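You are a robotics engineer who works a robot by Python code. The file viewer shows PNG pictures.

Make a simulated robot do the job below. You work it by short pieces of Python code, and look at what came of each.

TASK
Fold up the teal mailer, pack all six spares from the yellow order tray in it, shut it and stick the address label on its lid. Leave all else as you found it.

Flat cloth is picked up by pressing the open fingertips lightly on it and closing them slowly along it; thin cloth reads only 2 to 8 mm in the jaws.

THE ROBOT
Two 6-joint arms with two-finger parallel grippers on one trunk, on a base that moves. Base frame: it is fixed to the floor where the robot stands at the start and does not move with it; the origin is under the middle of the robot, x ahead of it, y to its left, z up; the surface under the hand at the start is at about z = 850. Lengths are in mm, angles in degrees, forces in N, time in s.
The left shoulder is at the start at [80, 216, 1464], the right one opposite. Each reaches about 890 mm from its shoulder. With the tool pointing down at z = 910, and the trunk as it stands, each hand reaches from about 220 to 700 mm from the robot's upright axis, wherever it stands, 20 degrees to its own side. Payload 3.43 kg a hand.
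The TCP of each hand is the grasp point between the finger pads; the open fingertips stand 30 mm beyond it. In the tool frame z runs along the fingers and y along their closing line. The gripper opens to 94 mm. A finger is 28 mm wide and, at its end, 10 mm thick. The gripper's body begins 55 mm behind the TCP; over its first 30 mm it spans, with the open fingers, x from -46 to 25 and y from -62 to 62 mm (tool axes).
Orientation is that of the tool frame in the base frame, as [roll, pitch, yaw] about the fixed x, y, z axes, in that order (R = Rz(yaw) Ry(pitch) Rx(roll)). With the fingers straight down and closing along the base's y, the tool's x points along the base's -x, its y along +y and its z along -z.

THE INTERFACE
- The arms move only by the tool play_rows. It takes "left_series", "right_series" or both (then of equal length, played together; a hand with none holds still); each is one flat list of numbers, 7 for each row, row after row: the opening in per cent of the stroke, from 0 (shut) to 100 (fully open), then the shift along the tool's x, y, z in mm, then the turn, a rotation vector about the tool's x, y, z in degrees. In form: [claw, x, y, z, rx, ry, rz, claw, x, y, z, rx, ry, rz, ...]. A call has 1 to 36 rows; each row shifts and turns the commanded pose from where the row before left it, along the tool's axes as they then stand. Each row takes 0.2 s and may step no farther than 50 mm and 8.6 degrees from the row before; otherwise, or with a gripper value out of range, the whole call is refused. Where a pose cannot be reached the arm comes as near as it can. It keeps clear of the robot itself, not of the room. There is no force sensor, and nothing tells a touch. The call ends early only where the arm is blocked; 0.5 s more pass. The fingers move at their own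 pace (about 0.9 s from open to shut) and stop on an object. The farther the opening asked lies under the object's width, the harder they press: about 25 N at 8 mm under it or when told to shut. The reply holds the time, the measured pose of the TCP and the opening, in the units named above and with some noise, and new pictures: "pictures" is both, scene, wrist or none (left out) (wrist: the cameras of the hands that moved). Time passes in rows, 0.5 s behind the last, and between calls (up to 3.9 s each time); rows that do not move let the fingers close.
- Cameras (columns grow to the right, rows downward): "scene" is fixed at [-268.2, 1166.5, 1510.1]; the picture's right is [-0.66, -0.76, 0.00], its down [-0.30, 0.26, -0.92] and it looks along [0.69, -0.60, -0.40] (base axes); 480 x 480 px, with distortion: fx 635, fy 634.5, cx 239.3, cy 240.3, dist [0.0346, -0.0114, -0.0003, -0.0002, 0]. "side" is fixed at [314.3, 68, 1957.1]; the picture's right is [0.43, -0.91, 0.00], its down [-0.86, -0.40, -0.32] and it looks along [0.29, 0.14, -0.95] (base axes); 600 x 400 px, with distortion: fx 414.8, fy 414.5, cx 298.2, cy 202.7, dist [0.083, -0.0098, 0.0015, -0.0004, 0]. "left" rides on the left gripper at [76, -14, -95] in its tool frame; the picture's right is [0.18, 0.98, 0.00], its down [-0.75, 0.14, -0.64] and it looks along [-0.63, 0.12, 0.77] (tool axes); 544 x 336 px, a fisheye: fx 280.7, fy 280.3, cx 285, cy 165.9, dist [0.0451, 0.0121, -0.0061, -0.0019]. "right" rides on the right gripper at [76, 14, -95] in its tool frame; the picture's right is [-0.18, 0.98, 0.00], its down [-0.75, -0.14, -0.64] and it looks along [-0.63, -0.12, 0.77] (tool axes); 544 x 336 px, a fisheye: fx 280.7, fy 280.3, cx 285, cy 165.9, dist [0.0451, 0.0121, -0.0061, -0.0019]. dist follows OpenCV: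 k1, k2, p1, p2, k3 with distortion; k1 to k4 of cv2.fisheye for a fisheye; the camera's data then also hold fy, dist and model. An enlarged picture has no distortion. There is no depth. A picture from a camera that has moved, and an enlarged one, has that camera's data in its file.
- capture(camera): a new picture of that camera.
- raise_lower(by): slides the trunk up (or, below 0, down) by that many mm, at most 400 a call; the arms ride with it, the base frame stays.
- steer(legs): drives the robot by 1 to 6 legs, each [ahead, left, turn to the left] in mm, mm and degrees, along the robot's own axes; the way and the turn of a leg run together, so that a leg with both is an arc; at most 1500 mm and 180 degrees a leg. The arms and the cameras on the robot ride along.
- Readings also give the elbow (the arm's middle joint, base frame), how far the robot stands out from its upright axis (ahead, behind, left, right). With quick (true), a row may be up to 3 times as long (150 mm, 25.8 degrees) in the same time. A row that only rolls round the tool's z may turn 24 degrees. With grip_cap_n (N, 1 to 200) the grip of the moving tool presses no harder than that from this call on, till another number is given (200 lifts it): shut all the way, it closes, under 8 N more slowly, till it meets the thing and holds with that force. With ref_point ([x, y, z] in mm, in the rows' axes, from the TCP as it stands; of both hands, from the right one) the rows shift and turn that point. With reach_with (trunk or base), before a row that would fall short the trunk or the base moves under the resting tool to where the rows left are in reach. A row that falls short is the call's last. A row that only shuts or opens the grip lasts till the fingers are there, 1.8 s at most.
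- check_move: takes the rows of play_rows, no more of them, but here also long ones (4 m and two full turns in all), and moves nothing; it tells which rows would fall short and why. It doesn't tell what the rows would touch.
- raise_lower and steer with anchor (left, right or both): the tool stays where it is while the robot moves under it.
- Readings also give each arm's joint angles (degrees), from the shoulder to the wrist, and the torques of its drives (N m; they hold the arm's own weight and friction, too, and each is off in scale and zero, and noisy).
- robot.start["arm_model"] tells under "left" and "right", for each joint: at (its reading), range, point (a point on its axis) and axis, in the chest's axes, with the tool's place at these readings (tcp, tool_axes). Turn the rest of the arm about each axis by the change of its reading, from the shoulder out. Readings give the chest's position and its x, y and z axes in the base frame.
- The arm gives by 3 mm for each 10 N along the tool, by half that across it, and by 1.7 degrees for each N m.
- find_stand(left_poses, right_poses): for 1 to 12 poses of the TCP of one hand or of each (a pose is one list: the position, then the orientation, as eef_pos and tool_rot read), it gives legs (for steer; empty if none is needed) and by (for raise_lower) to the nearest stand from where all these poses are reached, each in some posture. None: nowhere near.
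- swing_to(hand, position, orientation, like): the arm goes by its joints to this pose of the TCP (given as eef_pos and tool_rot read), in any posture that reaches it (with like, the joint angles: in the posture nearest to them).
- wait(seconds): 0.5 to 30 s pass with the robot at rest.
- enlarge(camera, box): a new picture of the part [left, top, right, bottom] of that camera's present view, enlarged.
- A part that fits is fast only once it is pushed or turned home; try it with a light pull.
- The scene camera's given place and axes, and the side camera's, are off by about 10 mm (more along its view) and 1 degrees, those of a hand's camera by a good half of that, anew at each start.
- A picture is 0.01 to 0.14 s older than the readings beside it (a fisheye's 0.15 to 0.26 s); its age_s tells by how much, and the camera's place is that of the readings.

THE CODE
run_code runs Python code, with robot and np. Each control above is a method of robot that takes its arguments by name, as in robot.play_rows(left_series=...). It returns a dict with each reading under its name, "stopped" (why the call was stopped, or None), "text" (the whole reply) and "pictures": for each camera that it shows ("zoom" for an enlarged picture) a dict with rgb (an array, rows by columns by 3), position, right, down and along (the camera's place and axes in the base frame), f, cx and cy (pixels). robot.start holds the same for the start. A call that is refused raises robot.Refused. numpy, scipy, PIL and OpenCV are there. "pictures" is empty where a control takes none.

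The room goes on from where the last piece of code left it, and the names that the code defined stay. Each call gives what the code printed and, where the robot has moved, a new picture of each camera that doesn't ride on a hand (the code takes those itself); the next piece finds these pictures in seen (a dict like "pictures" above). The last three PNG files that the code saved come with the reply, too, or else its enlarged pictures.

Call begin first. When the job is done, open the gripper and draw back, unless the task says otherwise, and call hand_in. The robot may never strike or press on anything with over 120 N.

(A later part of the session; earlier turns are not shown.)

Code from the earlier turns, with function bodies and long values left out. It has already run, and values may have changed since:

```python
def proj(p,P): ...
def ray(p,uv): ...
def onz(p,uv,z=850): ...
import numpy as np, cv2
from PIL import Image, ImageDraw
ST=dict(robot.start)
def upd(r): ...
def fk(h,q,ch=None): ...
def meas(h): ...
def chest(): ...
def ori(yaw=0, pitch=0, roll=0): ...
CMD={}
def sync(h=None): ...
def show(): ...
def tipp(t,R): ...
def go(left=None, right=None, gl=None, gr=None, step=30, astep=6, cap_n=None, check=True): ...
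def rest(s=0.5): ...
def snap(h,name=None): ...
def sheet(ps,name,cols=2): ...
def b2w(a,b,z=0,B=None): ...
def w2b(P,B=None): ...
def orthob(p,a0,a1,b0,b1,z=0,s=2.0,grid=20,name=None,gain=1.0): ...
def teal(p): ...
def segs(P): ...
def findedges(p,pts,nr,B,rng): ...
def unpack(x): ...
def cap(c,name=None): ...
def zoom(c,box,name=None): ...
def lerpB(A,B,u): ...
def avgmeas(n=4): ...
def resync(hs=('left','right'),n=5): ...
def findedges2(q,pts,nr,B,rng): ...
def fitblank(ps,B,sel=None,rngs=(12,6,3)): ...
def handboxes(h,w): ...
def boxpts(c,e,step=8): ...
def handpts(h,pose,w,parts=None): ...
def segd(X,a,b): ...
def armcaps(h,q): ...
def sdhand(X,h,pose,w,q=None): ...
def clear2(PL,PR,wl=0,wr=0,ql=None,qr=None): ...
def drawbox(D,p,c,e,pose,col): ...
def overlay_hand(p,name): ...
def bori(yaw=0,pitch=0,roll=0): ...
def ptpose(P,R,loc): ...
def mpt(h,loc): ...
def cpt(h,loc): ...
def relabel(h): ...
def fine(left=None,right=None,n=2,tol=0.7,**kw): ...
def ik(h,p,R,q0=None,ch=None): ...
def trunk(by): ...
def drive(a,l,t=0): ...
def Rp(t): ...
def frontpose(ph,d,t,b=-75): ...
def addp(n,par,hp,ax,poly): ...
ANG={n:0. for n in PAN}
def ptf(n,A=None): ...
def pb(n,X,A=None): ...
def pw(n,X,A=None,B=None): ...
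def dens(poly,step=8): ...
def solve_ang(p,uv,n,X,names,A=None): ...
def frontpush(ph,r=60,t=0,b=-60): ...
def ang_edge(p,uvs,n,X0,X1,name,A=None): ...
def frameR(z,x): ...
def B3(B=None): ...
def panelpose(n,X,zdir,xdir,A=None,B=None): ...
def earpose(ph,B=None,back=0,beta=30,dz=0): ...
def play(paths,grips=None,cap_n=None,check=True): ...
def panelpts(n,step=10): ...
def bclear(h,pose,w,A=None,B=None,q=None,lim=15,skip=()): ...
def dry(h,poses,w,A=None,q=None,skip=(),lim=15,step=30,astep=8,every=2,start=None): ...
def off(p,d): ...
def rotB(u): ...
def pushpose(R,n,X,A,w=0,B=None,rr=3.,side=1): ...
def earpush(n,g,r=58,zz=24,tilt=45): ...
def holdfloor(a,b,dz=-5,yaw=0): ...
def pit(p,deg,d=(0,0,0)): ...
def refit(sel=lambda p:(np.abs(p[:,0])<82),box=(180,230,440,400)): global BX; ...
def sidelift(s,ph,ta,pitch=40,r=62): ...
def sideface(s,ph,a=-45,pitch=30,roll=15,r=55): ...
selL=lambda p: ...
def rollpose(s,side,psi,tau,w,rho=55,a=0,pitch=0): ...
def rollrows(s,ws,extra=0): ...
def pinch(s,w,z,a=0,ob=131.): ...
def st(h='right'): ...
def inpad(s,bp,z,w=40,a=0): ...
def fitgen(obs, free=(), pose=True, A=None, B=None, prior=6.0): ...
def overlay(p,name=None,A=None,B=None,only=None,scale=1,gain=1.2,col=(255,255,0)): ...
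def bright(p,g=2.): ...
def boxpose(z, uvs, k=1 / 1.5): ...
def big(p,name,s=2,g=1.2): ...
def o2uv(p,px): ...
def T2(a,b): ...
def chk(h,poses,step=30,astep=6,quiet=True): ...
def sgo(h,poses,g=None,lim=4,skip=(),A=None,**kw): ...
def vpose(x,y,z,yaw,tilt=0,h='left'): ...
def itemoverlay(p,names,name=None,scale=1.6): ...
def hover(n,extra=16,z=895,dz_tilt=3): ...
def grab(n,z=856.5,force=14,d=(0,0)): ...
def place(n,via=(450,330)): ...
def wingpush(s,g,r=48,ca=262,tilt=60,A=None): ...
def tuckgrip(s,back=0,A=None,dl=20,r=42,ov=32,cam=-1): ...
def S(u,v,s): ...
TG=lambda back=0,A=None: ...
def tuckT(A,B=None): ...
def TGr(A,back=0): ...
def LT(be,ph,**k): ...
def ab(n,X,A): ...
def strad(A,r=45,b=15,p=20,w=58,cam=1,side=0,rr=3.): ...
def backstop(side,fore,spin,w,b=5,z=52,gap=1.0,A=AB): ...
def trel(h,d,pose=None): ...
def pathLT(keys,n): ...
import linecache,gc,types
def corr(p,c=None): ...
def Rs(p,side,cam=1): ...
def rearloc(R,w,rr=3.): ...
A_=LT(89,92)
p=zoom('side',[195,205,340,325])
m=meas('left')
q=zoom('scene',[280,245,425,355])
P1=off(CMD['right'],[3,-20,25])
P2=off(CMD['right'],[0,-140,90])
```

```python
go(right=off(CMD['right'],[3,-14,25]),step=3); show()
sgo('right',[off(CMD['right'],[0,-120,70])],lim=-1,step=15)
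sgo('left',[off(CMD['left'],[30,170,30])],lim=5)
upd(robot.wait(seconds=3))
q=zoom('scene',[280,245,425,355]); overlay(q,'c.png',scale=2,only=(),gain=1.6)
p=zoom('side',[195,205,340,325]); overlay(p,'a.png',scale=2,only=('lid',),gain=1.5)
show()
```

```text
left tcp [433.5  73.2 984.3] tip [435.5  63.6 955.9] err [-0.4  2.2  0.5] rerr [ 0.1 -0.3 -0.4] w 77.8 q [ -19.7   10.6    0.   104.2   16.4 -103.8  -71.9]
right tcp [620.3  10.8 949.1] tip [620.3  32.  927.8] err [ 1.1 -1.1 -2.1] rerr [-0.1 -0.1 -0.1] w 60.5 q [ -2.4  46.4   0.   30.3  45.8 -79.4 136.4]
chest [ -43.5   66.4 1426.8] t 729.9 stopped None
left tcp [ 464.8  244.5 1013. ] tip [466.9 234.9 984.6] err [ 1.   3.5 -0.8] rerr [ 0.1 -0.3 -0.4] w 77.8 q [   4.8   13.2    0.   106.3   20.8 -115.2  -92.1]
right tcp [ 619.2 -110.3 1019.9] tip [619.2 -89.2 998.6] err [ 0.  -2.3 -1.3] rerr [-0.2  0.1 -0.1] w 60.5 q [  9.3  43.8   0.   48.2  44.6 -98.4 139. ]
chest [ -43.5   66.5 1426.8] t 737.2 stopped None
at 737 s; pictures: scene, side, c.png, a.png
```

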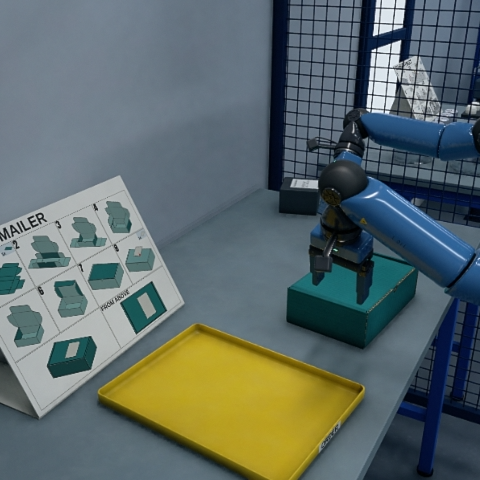

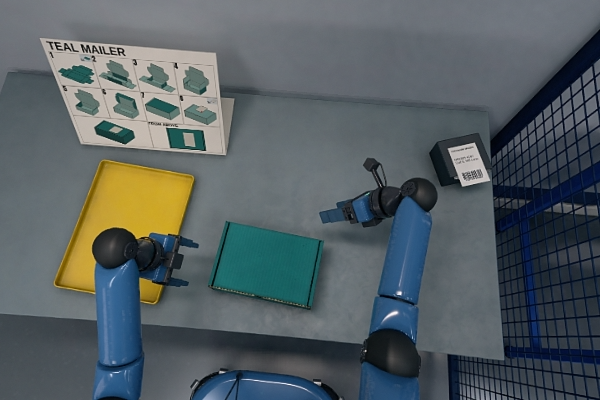

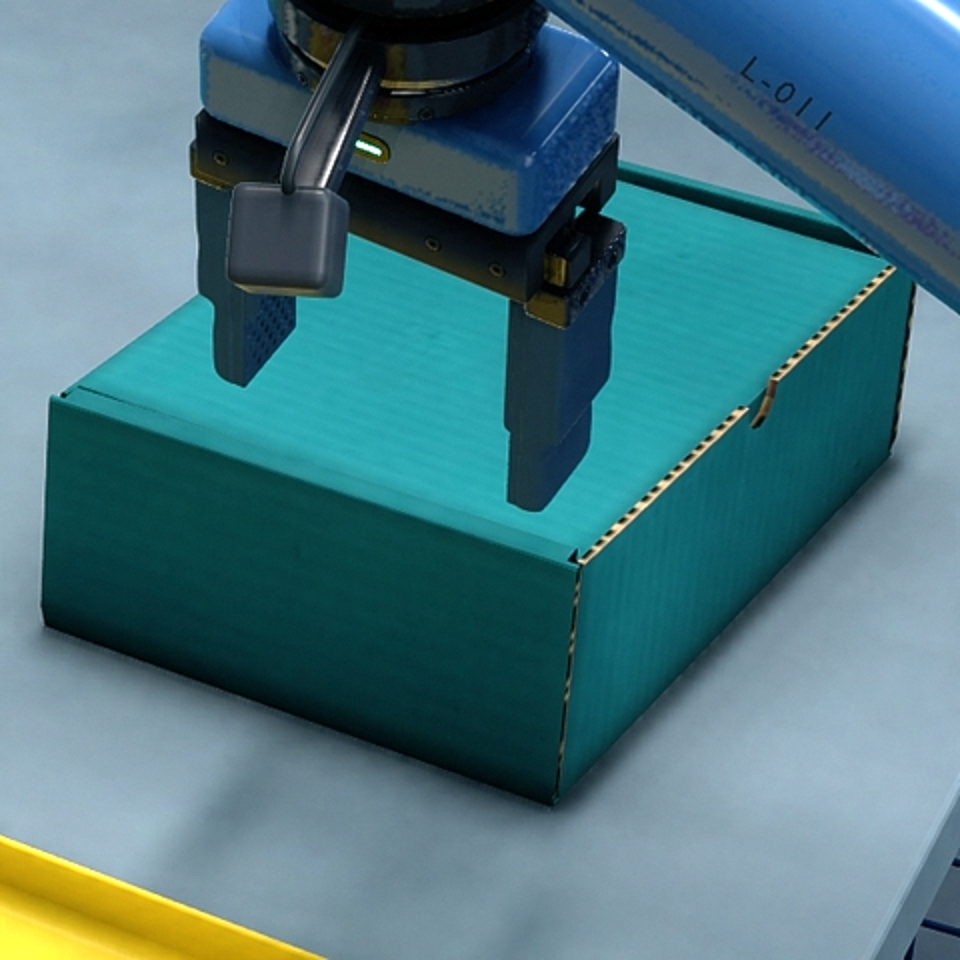

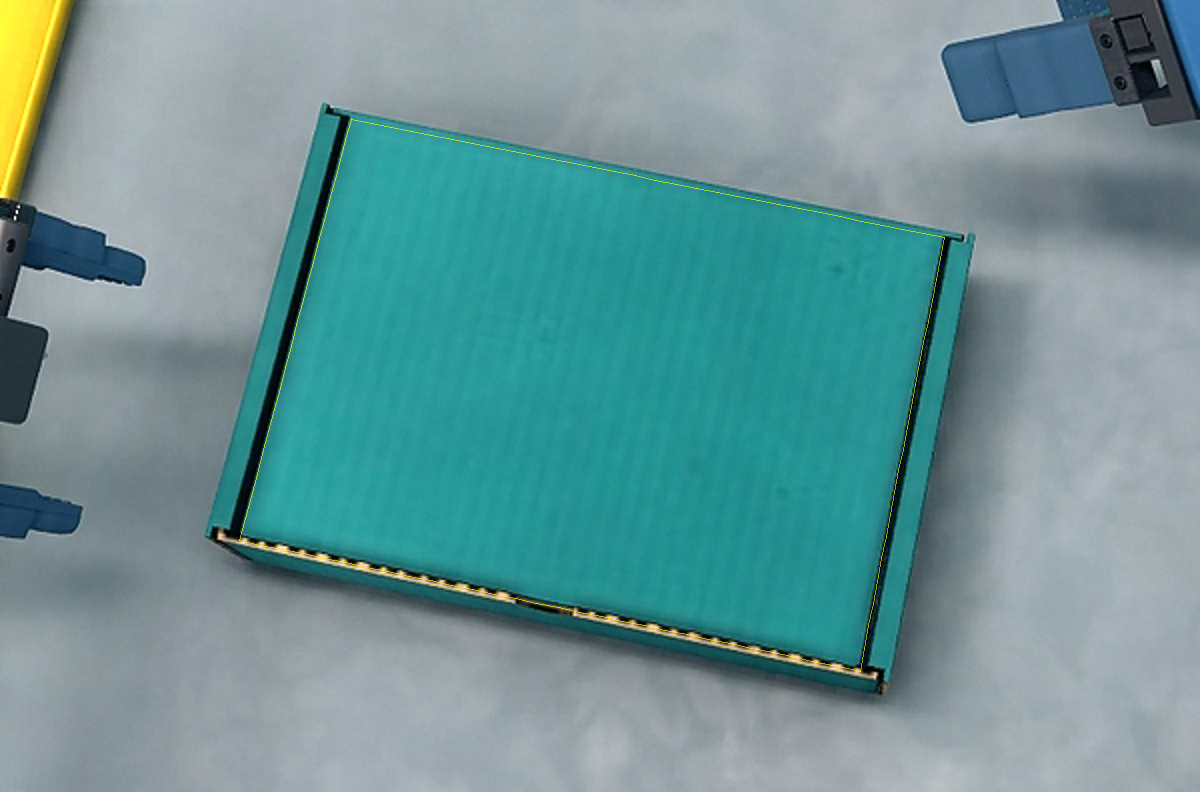

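```python
d1=zoom('side',[420,122,500,196]); Image.fromarray(np.clip(d1['rgb']*1.3,0,255).astype(np.uint8)).resize((1200,792),Image.BICUBIC).save('a.png')
d2=zoom('scene',[268,165,338,225]); Image.fromarray(np.clip(d2['rgb']*1.4,0,255).astype(np.uint8)).resize((960,960),Image.BICUBIC).save('b.png')
d3=zoom('side',[130,88,230,156]); Image.fromarray(np.clip(d3['rgb']*1.2,0,255).astype(np.uint8)).resize((1200,792),Image.BICUBIC).save('c.png')
print(d1['rgb'].shape,d2['rgb'].shape)
```

```text
(396, 600, 3) (480, 480, 3)
at 737 s; pictures: a.png, b.png, c.png
```

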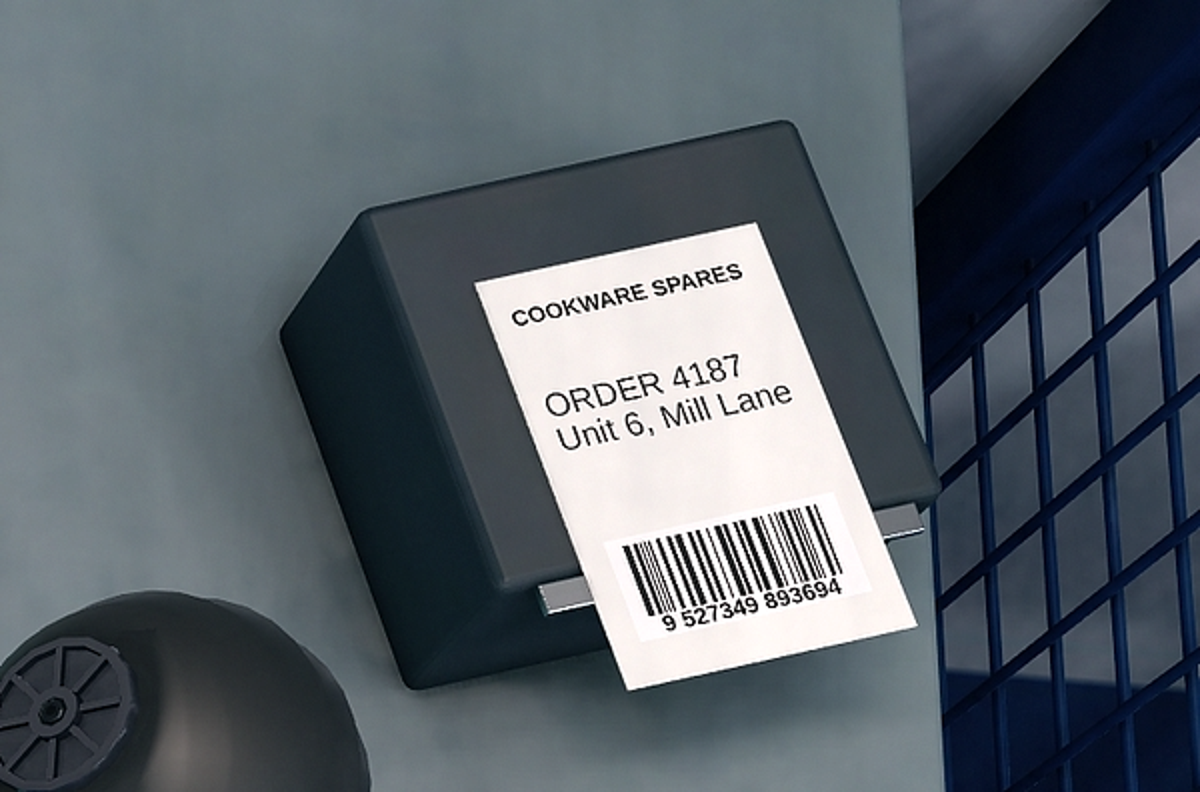

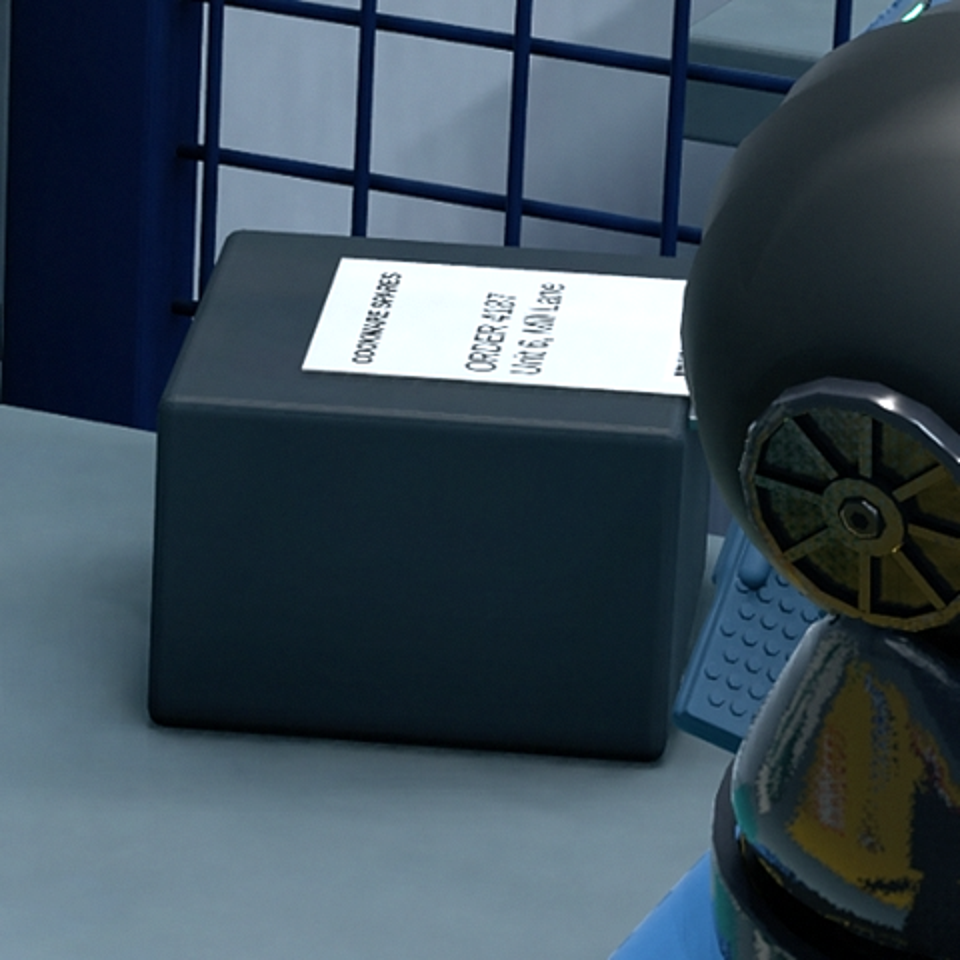

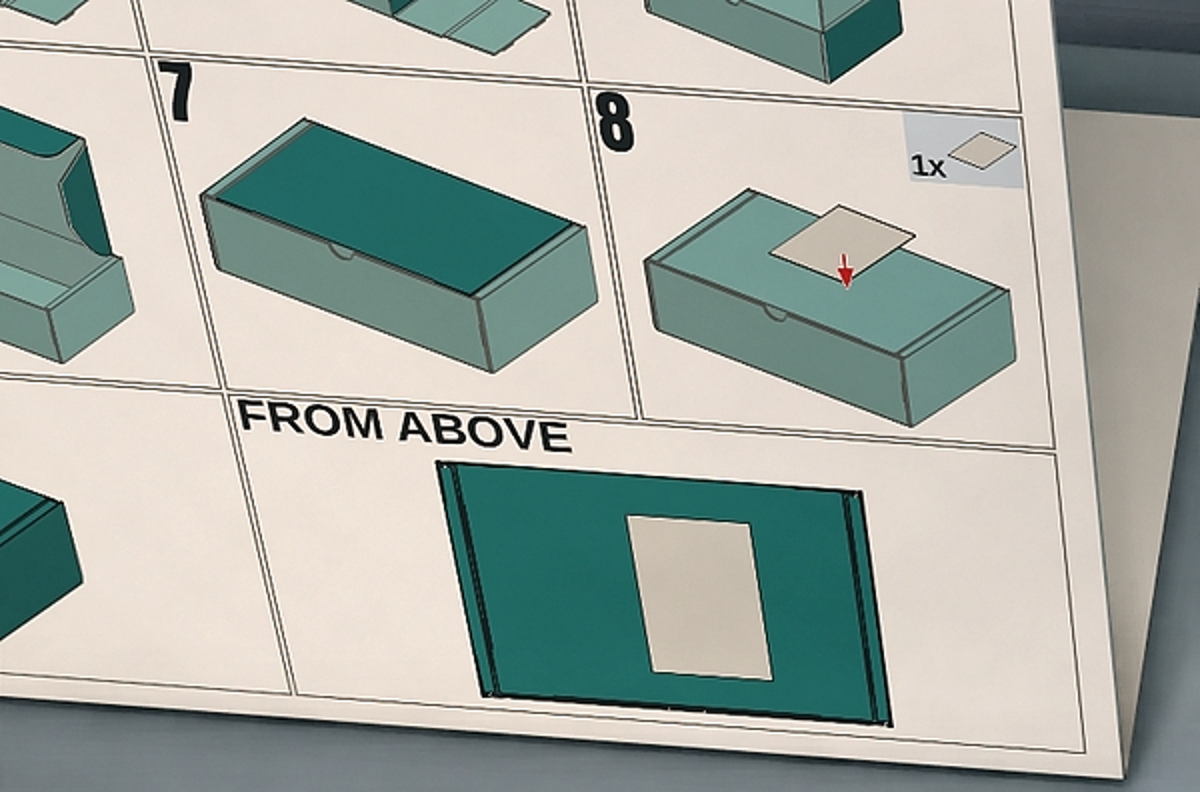

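```python
H=cv2.getPerspectiveTransform(np.float32([(437,461),(862,491),(892,726),(483,696)]),np.float32([(86,131),(86,-131),(-86,-131),(-86,131)]))
Lc=cv2.perspectiveTransform(np.float32([[(626,515),(749,523),(773,681),(652,671)]]),H)[0]; print(Lc,Lc.mean(0))
def tri2(obs):
    A_=np.zeros((3,3)); b_=np.zeros(3); rs=[ray(p_,uv) for p_,uv in obs]
    for c_,v in rs:
        v=v/np.linalg.norm(v); M=np.eye(3)-np.outer(v,v); A_+=M; b_+=M@c_
    X=np.linalg.solve(A_,b_); return X,[round(float(np.linalg.norm(np.cross(X-c_,v/np.linalg.norm(v)))),1) for c_,v in rs]
print(tri2([(d1,S(474,282,2)),(d2,S(303,369,2))]),tri2([(d1,S(756,222,2)),(d2,S(343,258,2))]))
for z in (925,930,935):
    L=np.array([onz(d1,S(u,v,2),z) for u,v in [(474,282),(756,222),(918,626),(627,690)]]); print(z,np.round(L,1).tolist(),[round(np.linalg.norm(L[i]-L[(i+1)%4]),1) for i in range(4)])
print([np.round(onz(d1,S(u,v,2),850),1) for u,v in [(279,334),(410,690)]],[np.round(onz(d2,S(u,v,2),850),1) for u,v in [(148,722),(665,762)]])
```

```text
[[ 56.8  18.4]
 [ 57.4 -58. ]
 [-58.3 -58.5]
 [-57.4  18.4]] [ -0.4 -19.9]
(obs)
(array([ 854.9, -397.7,  924.9]), [0.4, 0.4]) (array([ 878.5, -470.1,  925. ]), [0.3, 0.3])
925 [[855.3, -397.6, 925.0], [878.9, -470.0, 925.0], [770.3, -505.7, 925.0], [746.6, -433.1, 925.0]] [np.float64(76.2), np.float64(114.3), np.float64(76.4), np.float64(114.3)]
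930 [[852.7, -395.9, 930.0], [876.2, -467.9, 930.0], [768.1, -503.5, 930.0], [744.5, -431.2, 930.0]] [np.float64(75.8), np.float64(113.7), np.float64(76.0), np.float64(113.8)]
935 [[850.1, -394.2, 935.0], [873.5, -465.9, 935.0], [766.0, -501.3, 935.0], [742.5, -429.4, 935.0]] [np.float64(75.4), np.float64(113.2), np.float64(75.6), np.float64(113.2)]
[array([ 873.4, -370. ,  850. ]), array([ 772.3, -404. ,  850. ])] [array([ 875.1, -371. ,  850. ]), array([ 770.6, -404.6,  850. ])]
at 737 s; pictures: none, as the robot has not moved
```

```python
def src(name):
    out=None
    for k in sorted([k for k in linecache.cache if k.startswith('code')],key=lambda s:int(s[4:])):
        L=linecache.cache[k][2]
        for i,l in enumerate(L):
            if l.startswith('def '+name+'('):
                j=i+1
                while j<len(L) and L[j].startswith((' ','\t')): j+=1
                out=''.join(L[i:j])
    return out
for n in ('ik0','chest','armcaps','drive','trunk','handboxes','sdhand','go','sync'): print(src(n))
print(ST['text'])
s=cap('side'); f1=zoom('side',[460,200,600,400]); Image.fromarray(np.clip(f1['rgb']*1.6,0,255).astype(np.uint8)).resize((1200,792),Image.BICUBIC).save('a.png')
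print([np.round(onz(s,uv,850)) for uv in [(490,110),(504,358)]])
```

```text
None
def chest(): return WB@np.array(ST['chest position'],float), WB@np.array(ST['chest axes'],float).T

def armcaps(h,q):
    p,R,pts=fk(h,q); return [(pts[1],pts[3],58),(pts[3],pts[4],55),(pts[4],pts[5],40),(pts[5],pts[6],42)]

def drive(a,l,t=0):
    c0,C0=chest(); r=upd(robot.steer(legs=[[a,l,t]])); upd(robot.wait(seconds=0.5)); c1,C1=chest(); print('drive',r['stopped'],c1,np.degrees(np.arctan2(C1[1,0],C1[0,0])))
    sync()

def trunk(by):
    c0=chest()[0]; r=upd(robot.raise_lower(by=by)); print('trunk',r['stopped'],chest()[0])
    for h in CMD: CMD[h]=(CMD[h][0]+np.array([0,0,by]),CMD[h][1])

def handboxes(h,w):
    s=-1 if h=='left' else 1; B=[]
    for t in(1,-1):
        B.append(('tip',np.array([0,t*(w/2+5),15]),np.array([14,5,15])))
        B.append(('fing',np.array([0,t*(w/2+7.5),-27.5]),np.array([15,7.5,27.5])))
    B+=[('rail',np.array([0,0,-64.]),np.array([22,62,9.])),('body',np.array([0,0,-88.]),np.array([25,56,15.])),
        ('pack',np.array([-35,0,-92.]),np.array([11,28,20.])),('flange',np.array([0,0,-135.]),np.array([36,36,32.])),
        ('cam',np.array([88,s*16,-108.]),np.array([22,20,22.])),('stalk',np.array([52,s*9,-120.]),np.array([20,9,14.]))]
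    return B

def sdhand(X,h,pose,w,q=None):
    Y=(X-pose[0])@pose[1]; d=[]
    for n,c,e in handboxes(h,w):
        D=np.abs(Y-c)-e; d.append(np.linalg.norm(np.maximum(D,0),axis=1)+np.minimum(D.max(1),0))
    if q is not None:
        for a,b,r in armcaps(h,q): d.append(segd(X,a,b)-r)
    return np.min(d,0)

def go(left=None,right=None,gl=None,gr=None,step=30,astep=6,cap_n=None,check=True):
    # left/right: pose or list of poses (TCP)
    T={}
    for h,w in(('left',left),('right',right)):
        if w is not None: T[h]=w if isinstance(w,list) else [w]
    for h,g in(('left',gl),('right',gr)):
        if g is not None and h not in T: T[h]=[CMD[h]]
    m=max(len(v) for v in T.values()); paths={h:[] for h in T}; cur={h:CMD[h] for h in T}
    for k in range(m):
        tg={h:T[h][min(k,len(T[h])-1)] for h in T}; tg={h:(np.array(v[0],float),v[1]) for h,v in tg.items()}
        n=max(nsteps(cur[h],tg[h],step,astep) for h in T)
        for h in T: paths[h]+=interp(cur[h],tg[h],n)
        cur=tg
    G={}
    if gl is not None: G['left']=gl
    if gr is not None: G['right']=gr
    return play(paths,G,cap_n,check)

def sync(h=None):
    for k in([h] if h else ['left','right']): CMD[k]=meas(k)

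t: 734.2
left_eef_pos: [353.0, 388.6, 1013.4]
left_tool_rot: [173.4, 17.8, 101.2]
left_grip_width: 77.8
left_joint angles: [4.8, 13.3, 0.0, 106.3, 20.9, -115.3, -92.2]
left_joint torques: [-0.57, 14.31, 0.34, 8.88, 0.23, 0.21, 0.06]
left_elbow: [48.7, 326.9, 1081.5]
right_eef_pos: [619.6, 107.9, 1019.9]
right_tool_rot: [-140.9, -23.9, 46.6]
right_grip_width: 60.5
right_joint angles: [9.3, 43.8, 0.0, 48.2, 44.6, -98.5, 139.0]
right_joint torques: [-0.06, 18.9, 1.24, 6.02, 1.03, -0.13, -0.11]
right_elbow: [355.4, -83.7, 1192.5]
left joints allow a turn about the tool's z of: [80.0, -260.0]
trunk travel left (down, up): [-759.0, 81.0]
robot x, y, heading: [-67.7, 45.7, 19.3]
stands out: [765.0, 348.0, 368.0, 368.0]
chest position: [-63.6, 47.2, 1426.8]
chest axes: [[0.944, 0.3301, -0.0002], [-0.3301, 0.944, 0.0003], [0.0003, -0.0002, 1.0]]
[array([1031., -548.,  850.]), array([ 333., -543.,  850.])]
at 737 s; pictures: a.png
```

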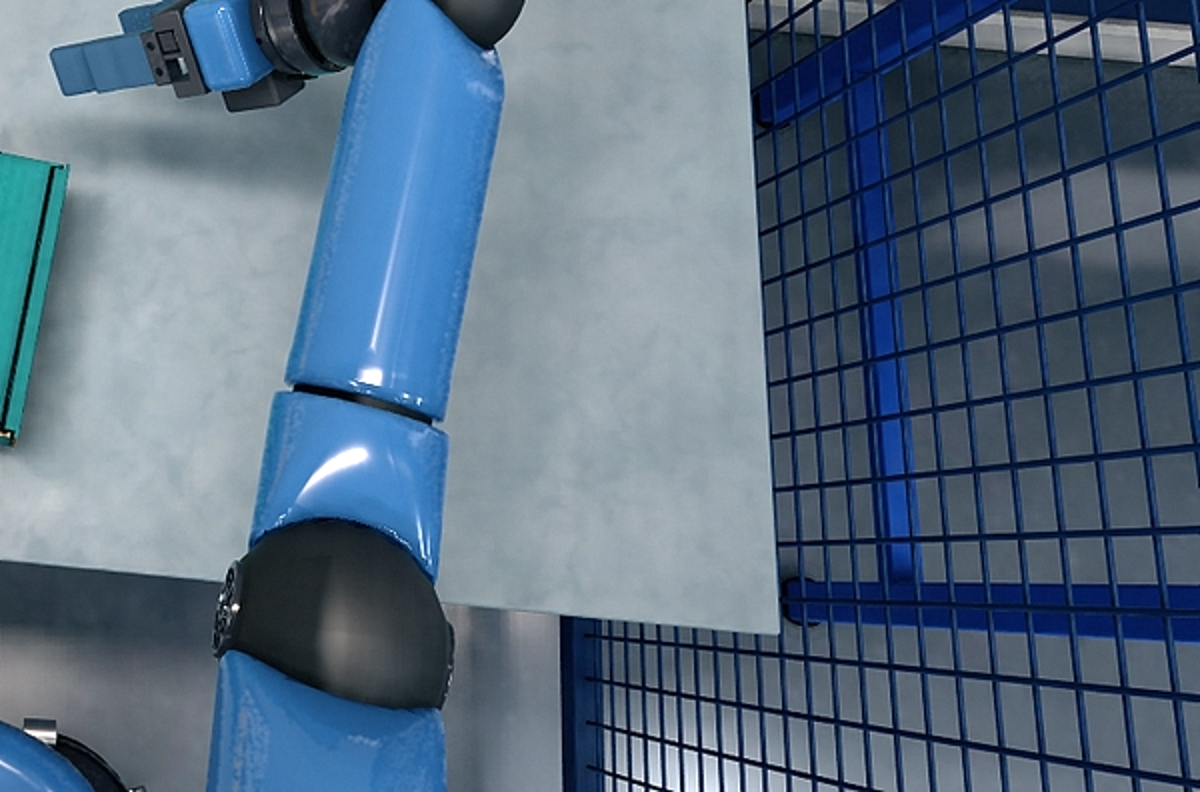

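```python
g1=zoom('scene',[255,120,345,210]); Image.fromarray(np.clip(g1['rgb']*1.8,0,255).astype(np.uint8)).resize((960,960),Image.BICUBIC).save('a.png')
g2=zoom('side',[470,60,600,200]); Image.fromarray(np.clip(g2['rgb']*2.0,0,255).astype(np.uint8)).resize((1200,792),Image.BICUBIC).save('b.png')
for z in (0,60,120,180): print(z,[np.round(onz(f1,S(u,v,2),z)) for u,v in [(562,620),(565,790),(600,620),(602,790)]])
print(src('ik0'),src('fk'))
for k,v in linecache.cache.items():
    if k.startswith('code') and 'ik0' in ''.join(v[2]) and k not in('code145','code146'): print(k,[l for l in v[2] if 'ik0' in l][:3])
```

```text
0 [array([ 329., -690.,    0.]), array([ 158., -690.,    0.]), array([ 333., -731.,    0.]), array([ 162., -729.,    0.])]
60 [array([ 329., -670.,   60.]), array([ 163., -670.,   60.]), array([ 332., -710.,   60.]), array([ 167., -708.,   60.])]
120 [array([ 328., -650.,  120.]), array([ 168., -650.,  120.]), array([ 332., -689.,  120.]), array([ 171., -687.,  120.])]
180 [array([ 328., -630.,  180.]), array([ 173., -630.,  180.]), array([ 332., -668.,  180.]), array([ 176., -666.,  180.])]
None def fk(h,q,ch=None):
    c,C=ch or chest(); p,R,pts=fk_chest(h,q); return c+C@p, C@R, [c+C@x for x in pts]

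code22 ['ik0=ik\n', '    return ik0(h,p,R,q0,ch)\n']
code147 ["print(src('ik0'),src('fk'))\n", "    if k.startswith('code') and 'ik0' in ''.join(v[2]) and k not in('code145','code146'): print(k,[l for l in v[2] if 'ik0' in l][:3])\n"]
at 737 s; pictures: a.png, b.png
```

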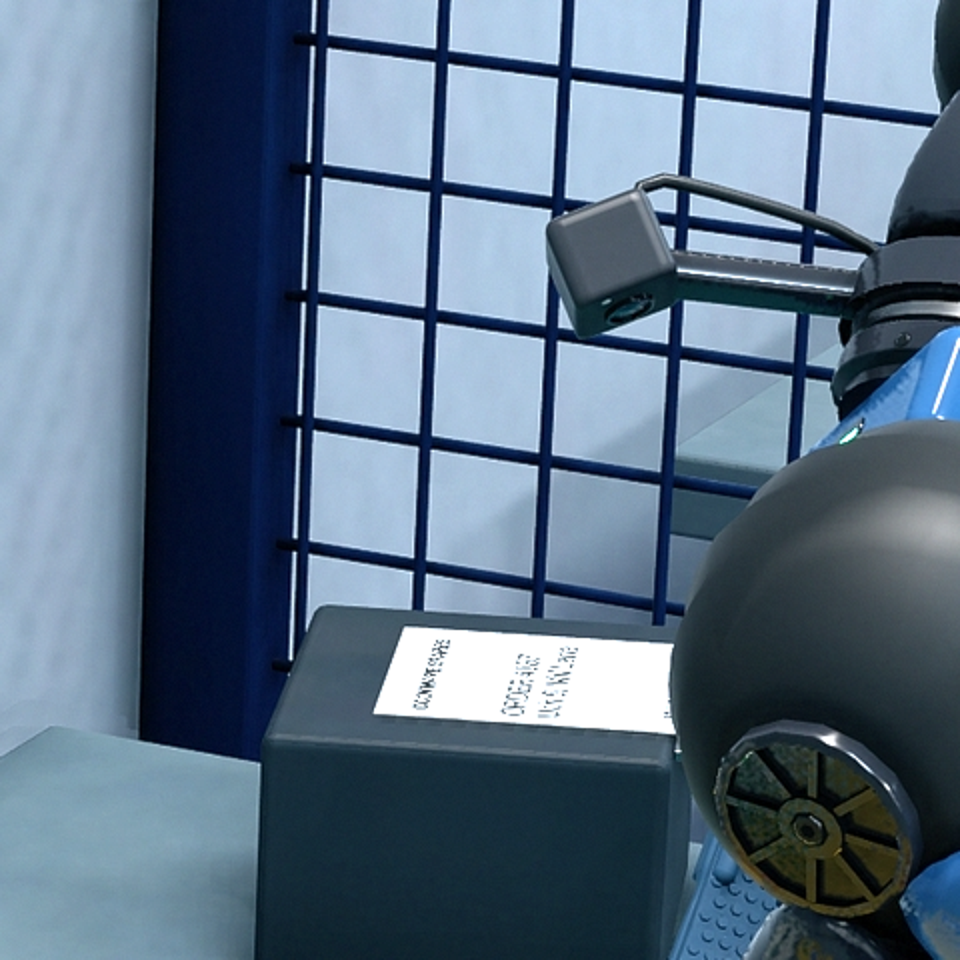

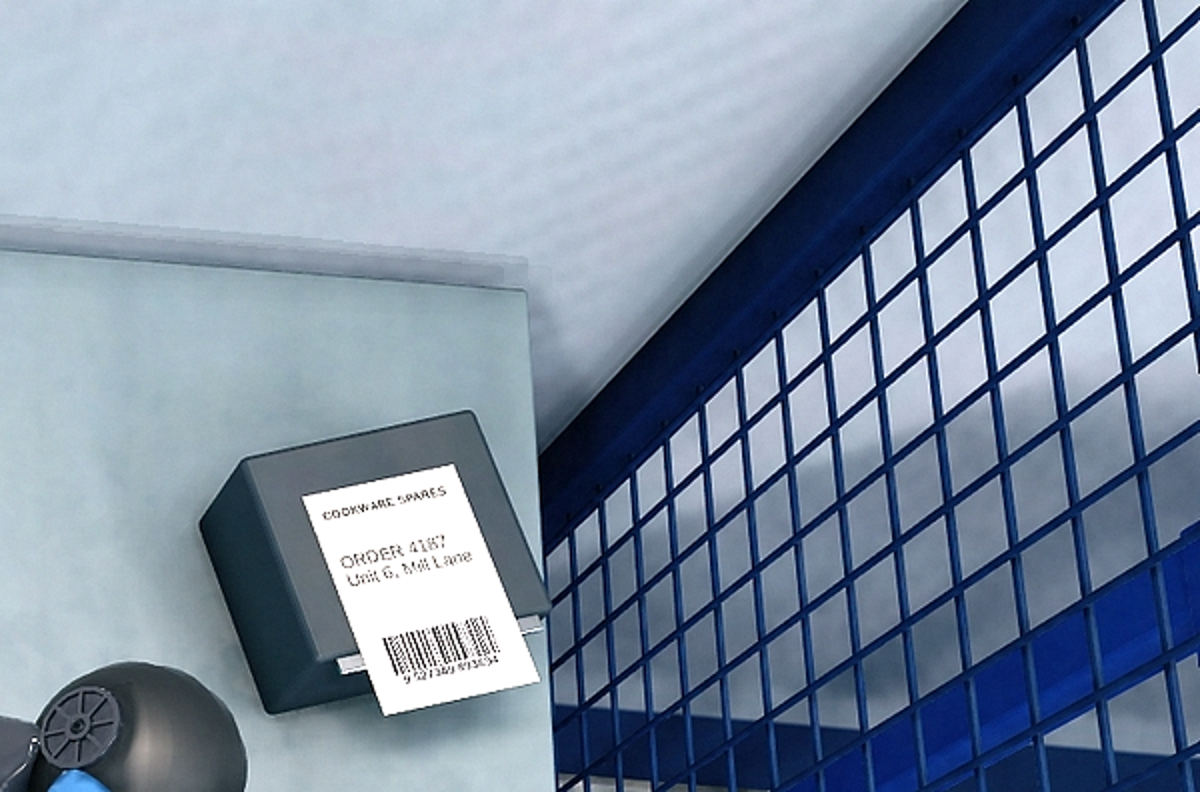

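```python
def vline(p1,uv1,p2,uv2):
    c1,v1=ray(p1,uv1); c2,v2=ray(p2,uv2); t=np.linalg.solve(np.c_[v1[:2],-v2[:2]],(c2-c1)[:2]); return np.round(c1+t[0]*v1),np.round(c2+t[1]*v2)
for a_,b_ in [((320,40),(1078,38)),((308,297),(820,290)),((301,546),(570,530))]: print(vline(g1,S(*a_,2),g2,S(*b_,2)))
print(vline(g1,S(150,400,2),g2,S(760,222,2)))
```

```text
(array([ 998., -658., 1039.]), array([ 998., -658., 1117.]))
(array([1000., -662.,  957.]), array([1000., -662.,  911.]))
(array([ 999., -660.,  878.]), array([ 999., -660.,  632.]))
(array([1043., -640.,  924.]), array([1043., -640.,  902.]))
at 737 s; pictures: none, as the robot has not moved
```

```python
LBC=np.array([812.8,-451.6,925.]); LBA=18.1
U=np.array([np.cos(np.radians(LBA)),np.sin(np.radians(LBA)),0])
def Rlab(psi,th): 
    c_,s_=np.cos(np.radians(psi)),np.sin(np.radians(psi)); return frameR([c_*np.cos(np.radians(th)),s_*np.cos(np.radians(th)),-np.sin(np.radians(th))],[-s_,c_,0])
NE=LBC-57.15*U
GP=tipp(NE+18*U,Rlab(LBA,1))
ch2=(np.array([-20,-130,1300.]),chest()[1])
for d in (0,60): print(ik('right',*off(GP,-d*U),[0,30,0,60,40,-60,90],ch2))
PLn=tipp([520,300,1150],ori(0,55,0)); print(ik('left',*PLn))
PRn=tipp([690,-220,1130],Rlab(10,25)); print(ik('right',*PRn))
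Plm=tipp([490,270,1030],ori(-60,30,-10))
print(ik('left',*Plm))
sgo('right',[PRn],g=34,lim=10,astep=7)
sgo('left',[Plm,PLn],g=0,lim=10,astep=7)
show()
```

```text
(array([ 20.3,  31.6,   0. ,  50.1,  98.5, -39.6, -11.7]), 7.241331958994669e-13)
(array([ 24.7,  21.9,   0. ,  66. ,  90.8, -43.6,  -2. ]), 4.575887981325195e-13)
(array([   2.5,   78.8,    0. ,    2. ,   -1.2, -115. ,   -2. ]), 68.88887771466334)
(array([ 12.7,  21.3,   0. ,  98.7,  24.8, -59.4,  66.4]), 1.7195887286165377e-13)
(array([ -18.5,   61.7,    0. ,    2. ,  -42. , -115. ,  -50.8]), 21.7767362480064)
CHECK left hand would fall short: row 1, 2, 3, 4, 5, 6, 7, 8, 9, 10, 11, 12, 13, 14, 15, 16, 17, 18, 19, 20, 21, 22, 23, 24, 25, 26, 27 (row 1: joint 5 at its end (1 is at the shoulder); short by 3.0 mm and 5.0 degrees; no clear posture reaches the last pose from here; with reach_with the robot looks for a place from which the rows are in reach)
Traceback (most recent call last):
  File "code149", line 15, in <module>
    sgo('left',[Plm,PLn],g=0,lim=10,astep=7)
    ~~~^^^^^^^^^^^^^^^^^^^^^^^^^^^^^^^^^^^^^
  File "code93", line 11, in sgo
    if not chk(h,poses): raise RuntimeError('check failed')
                         ^^^^^^^^^^^^^^^^^^^^^^^^^^^^^^^^^^
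RuntimeError: check failed
at 741 s; pictures: scene, side
```

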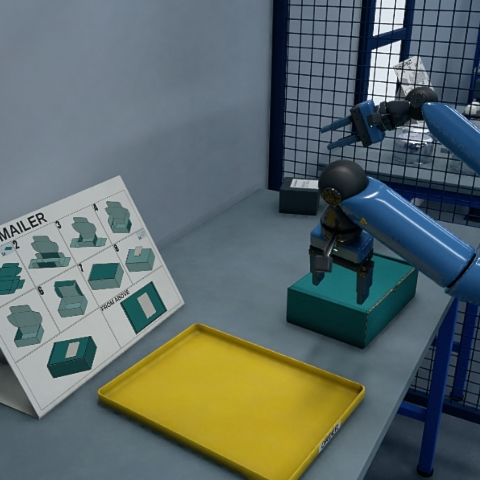

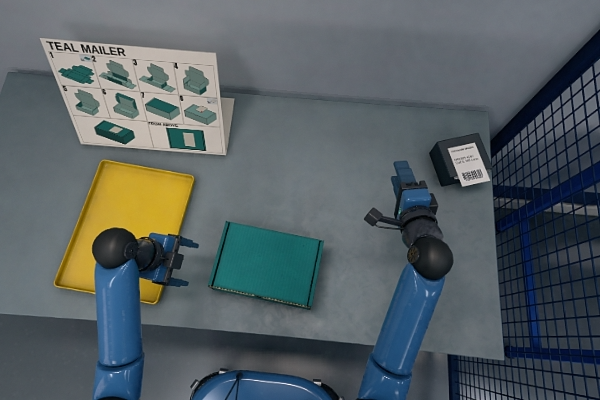

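```python
Plm=tipp([560,260,1000],frameR([0.5,-0.2,-0.85],[0,1,0])); PLn=tipp([690,290,1110],frameR([0.75,0,-0.66],[0,1,0]))
print(ik('left',*Plm),ik('left',*PLn))
sgo('left',[Plm,PLn],g=0,lim=10,astep=7)
show()
drive(20,-195,0)
show()
```

```text
(array([  4.4,  11.5,   0. , 107. ,  13.3, -88.8, -93.5]), 2.1187731930599138e-13) (array([  1.8,  25.9,   0. ,  98.3,   0.9, -75.6, -90.9]), 2.360238459167669e-13)
left tcp [ 667.6  292.6 1130.7] tip [ 690.2  292.6 1110.9] err [0.2 2.6 0.9] rerr [ 0.3 -0.  -0.3] w 0.2 q [  2.1  26.    0.   98.2   1.1 -75.4 -91.6]
right tcp [ 664.  -227.5 1140.2] tip [ 690.8 -222.9 1127.4] err [ 0.8 -2.8 -2.5] rerr [ 0.2  0.2 -0.2] w 32.1 q [ 12.8  21.3   0.   98.2  24.7 -59.1  66.5]
chest [ -43.1   66.3 1426.7] t 743.4 stopped None
drive None [ -26.9 -132.5 1427.8] -0.7732278554804176
left tcp [ 684.7   92.7 1132.2] tip [ 707.3   92.6 1112.5] err [0. 0. 0.] rerr [0. 0. 0.] w 0.2 q [  2.2  25.9   0.   98.5   1.3 -75.4 -91.6]
right tcp [ 681.7 -426.8 1139.5] tip [ 708.5 -422.2 1126.7] err [0. 0. 0.] rerr [0. 0. 0.] w 32.1 q [ 12.8  21.3   0.   98.2  24.7 -59.1  66.5]
chest [ -26.9 -132.5 1427.8] t 746.1 stopped None
at 746 s; pictures: scene, side
```

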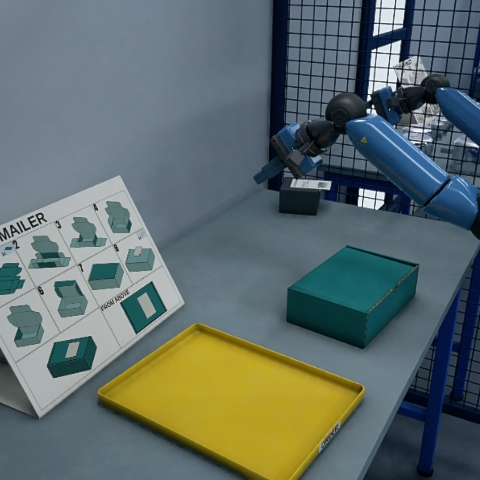

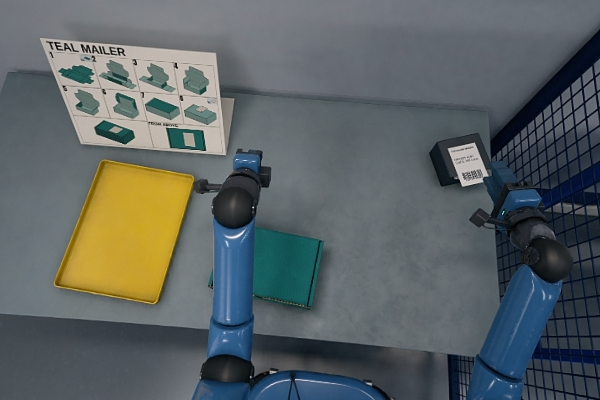

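```python
for h in ('left','right'): print(h,[np.round(x).tolist() for x in fk(h,ST[h+'_joint angles'])[2]])
trunk(-122); sync()
PG0=off(GP,-63*U+np.array([0,0,30])); PG1=off(GP,-55*U)
for P in (PG0,PG1,GP):
    q_,e=ik('right',*P); print(np.round(q_),e,[np.round(x).tolist() for x in fk('right',q_)[2][3:]],handpts('right',P,32)[:,2].min(),handpts('right',P,32)[:,1].min())
sgo('right',[PG0],lim=8,step=15,astep=5)
show()
c=cap('right'); Image.fromarray(np.clip(c['rgb']*1.2,0,255).astype(np.uint8)).resize((1088,672),Image.BICUBIC).save('b.png')
```

```text
left [[56.0, 82.0, 1530.0], [56.0, 82.0, 1428.0], [103.0, 83.0, 1330.0], [247.0, 87.0, 1118.0], [352.0, 90.0, 1145.0], [530.0, 94.0, 1267.0], [583.0, 94.0, 1221.0]]
right [[50.0, -349.0, 1530.0], [50.0, -349.0, 1428.0], [88.0, -358.0, 1327.0], [211.0, -388.0, 1104.0], [315.0, -413.0, 1121.0], [498.0, -457.0, 1228.0], [560.0, -446.0, 1198.0]]
trunk None [ -25.7 -132.4 1306.2]
[ 24.  22.   0.  70.  86. -43.   4.] 7.455669063284498e-12 [[204.0, -421.0, 984.0], [297.0, -465.0, 951.0], [492.0, -556.0, 959.0], [559.0, -535.0, 958.0]] 894.4928974474728 -578.9432925577375
[ 24.  24.   0.  62.  93. -43.  -5.] 3.641021907877088e-13 [[214.0, -424.0, 989.0], [304.0, -464.0, 945.0], [500.0, -554.0, 929.0], [566.0, -532.0, 928.0]] 864.4928974474728 -576.4578811206918
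[ 20.  33.   0.  46. 101. -40. -16.] 3.0818699980300975e-13 [[266.0, -430.0, 1024.0], [353.0, -462.0, 969.0], [552.0, -537.0, 929.0], [619.0, -515.0, 928.0]] 864.4928974474728 -559.3706774910015
left tcp [ 684.8   92.9 1010.4] tip [707.4  92.8 990.7] err [-0.7 -0.1  0.6] rerr [ 0.1 -0.   0. ] w 0.2 q [  2.1  25.8   0.   98.5   1.2 -75.4 -91.5]
right tcp [ 690.5 -493.6  950.1] tip [ 719.  -484.4  949.6] err [ 3.3 -1.  -5.4] rerr [ 0.  -0.1 -0.1] w 32.1 q [ 24.3  22.4   0.   68.9  87.6 -43.1   2.6]
chest [ -25.4 -132.9 1306.1] t 749.9 stopped None
at 750 s; pictures: scene, side, b.png
```

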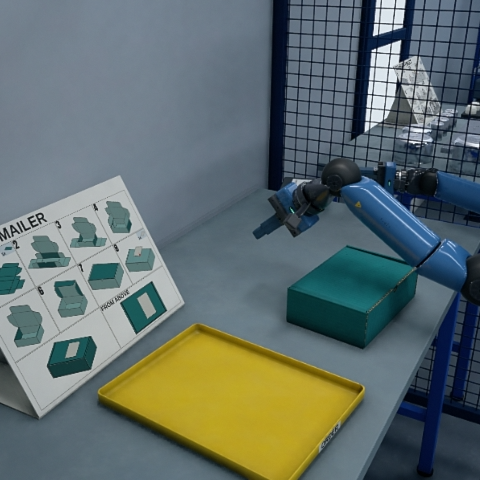

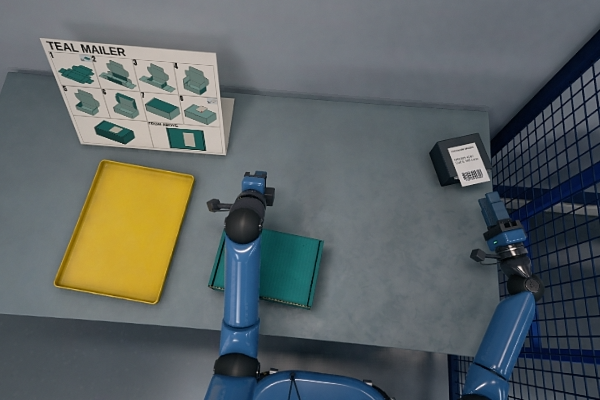

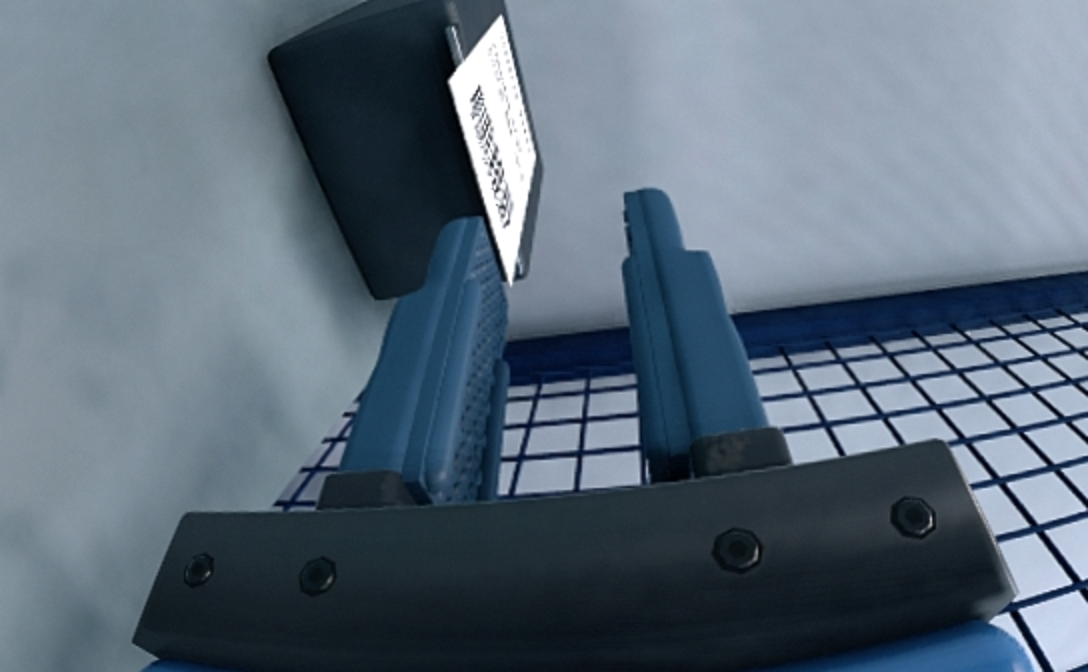

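```python
def goexact(h,T,n=1,**k):
    e=meas(h)[0]-CMD[h][0]; go(**{h:(T[0]-e,T[1])},**k)
    for i in range(n):
        e=meas(h)[0]-T[0]
        if np.linalg.norm(e)<0.8: break
        go(**{h:off(CMD[h],-e)})
    print(h,'res',np.round(meas(h)[0]-T[0],1))
V_=np.array([-U[1],U[0],0])
LC=np.array([LBC+57.15*i*U+38.1*j*V_ for i,j in [(1,1),(1,-1),(-1,-1),(-1,1)]])
def drawpoly(p,polys,name,scale=2,gain=1.2):
    I=Image.fromarray(np.clip(p['rgb'].astype(float)*gain,0,255).astype(np.uint8)); I=I.resize((int(I.size[0]*scale),int(I.size[1]*scale)),Image.BICUBIC); D=ImageDraw.Draw(I,'RGBA')
    for X in polys:
        X=dens(np.array(X,float)); uv=(proj(p,X)+.5)*scale-.5; D.line([tuple(u) for u in uv],fill=(255,0,0,200))
    I.save(name)
goexact('right',off(GP,-38*U),step=8)
show()
c=cap('right'); drawpoly(c,[LC],'b.png')
d1=zoom('side',[435,135,535,235]); drawpoly(d1,[LC],'a.png')
d2=zoom('scene',[300,160,380,220]); drawpoly(d2,[LC],'c.png',gain=1.4)
```

```text
right res [ 1.8 -0.6 -0.8]
left tcp [ 684.6   93.2 1010.3] tip [707.2  93.1 990.6] err [-0.9  0.2  0.5] rerr [0. 0. 0.] w 0.2 q [  2.1  25.8   0.   98.5   1.2 -75.4 -91.5]
right tcp [ 712.8 -485.5  924.7] tip [ 741.3 -476.2  924.2] err [ 1.9 -0.7 -2.1] rerr [ 0.  -0.1 -0.1] w 32.1 q [ 22.4  26.8   0.   57.   95.7 -41.4  -8.4]
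chest [ -25.6 -132.5 1306.1] t 752.6 stopped None
at 753 s; pictures: scene, side, b.png, a.png, c.png
```

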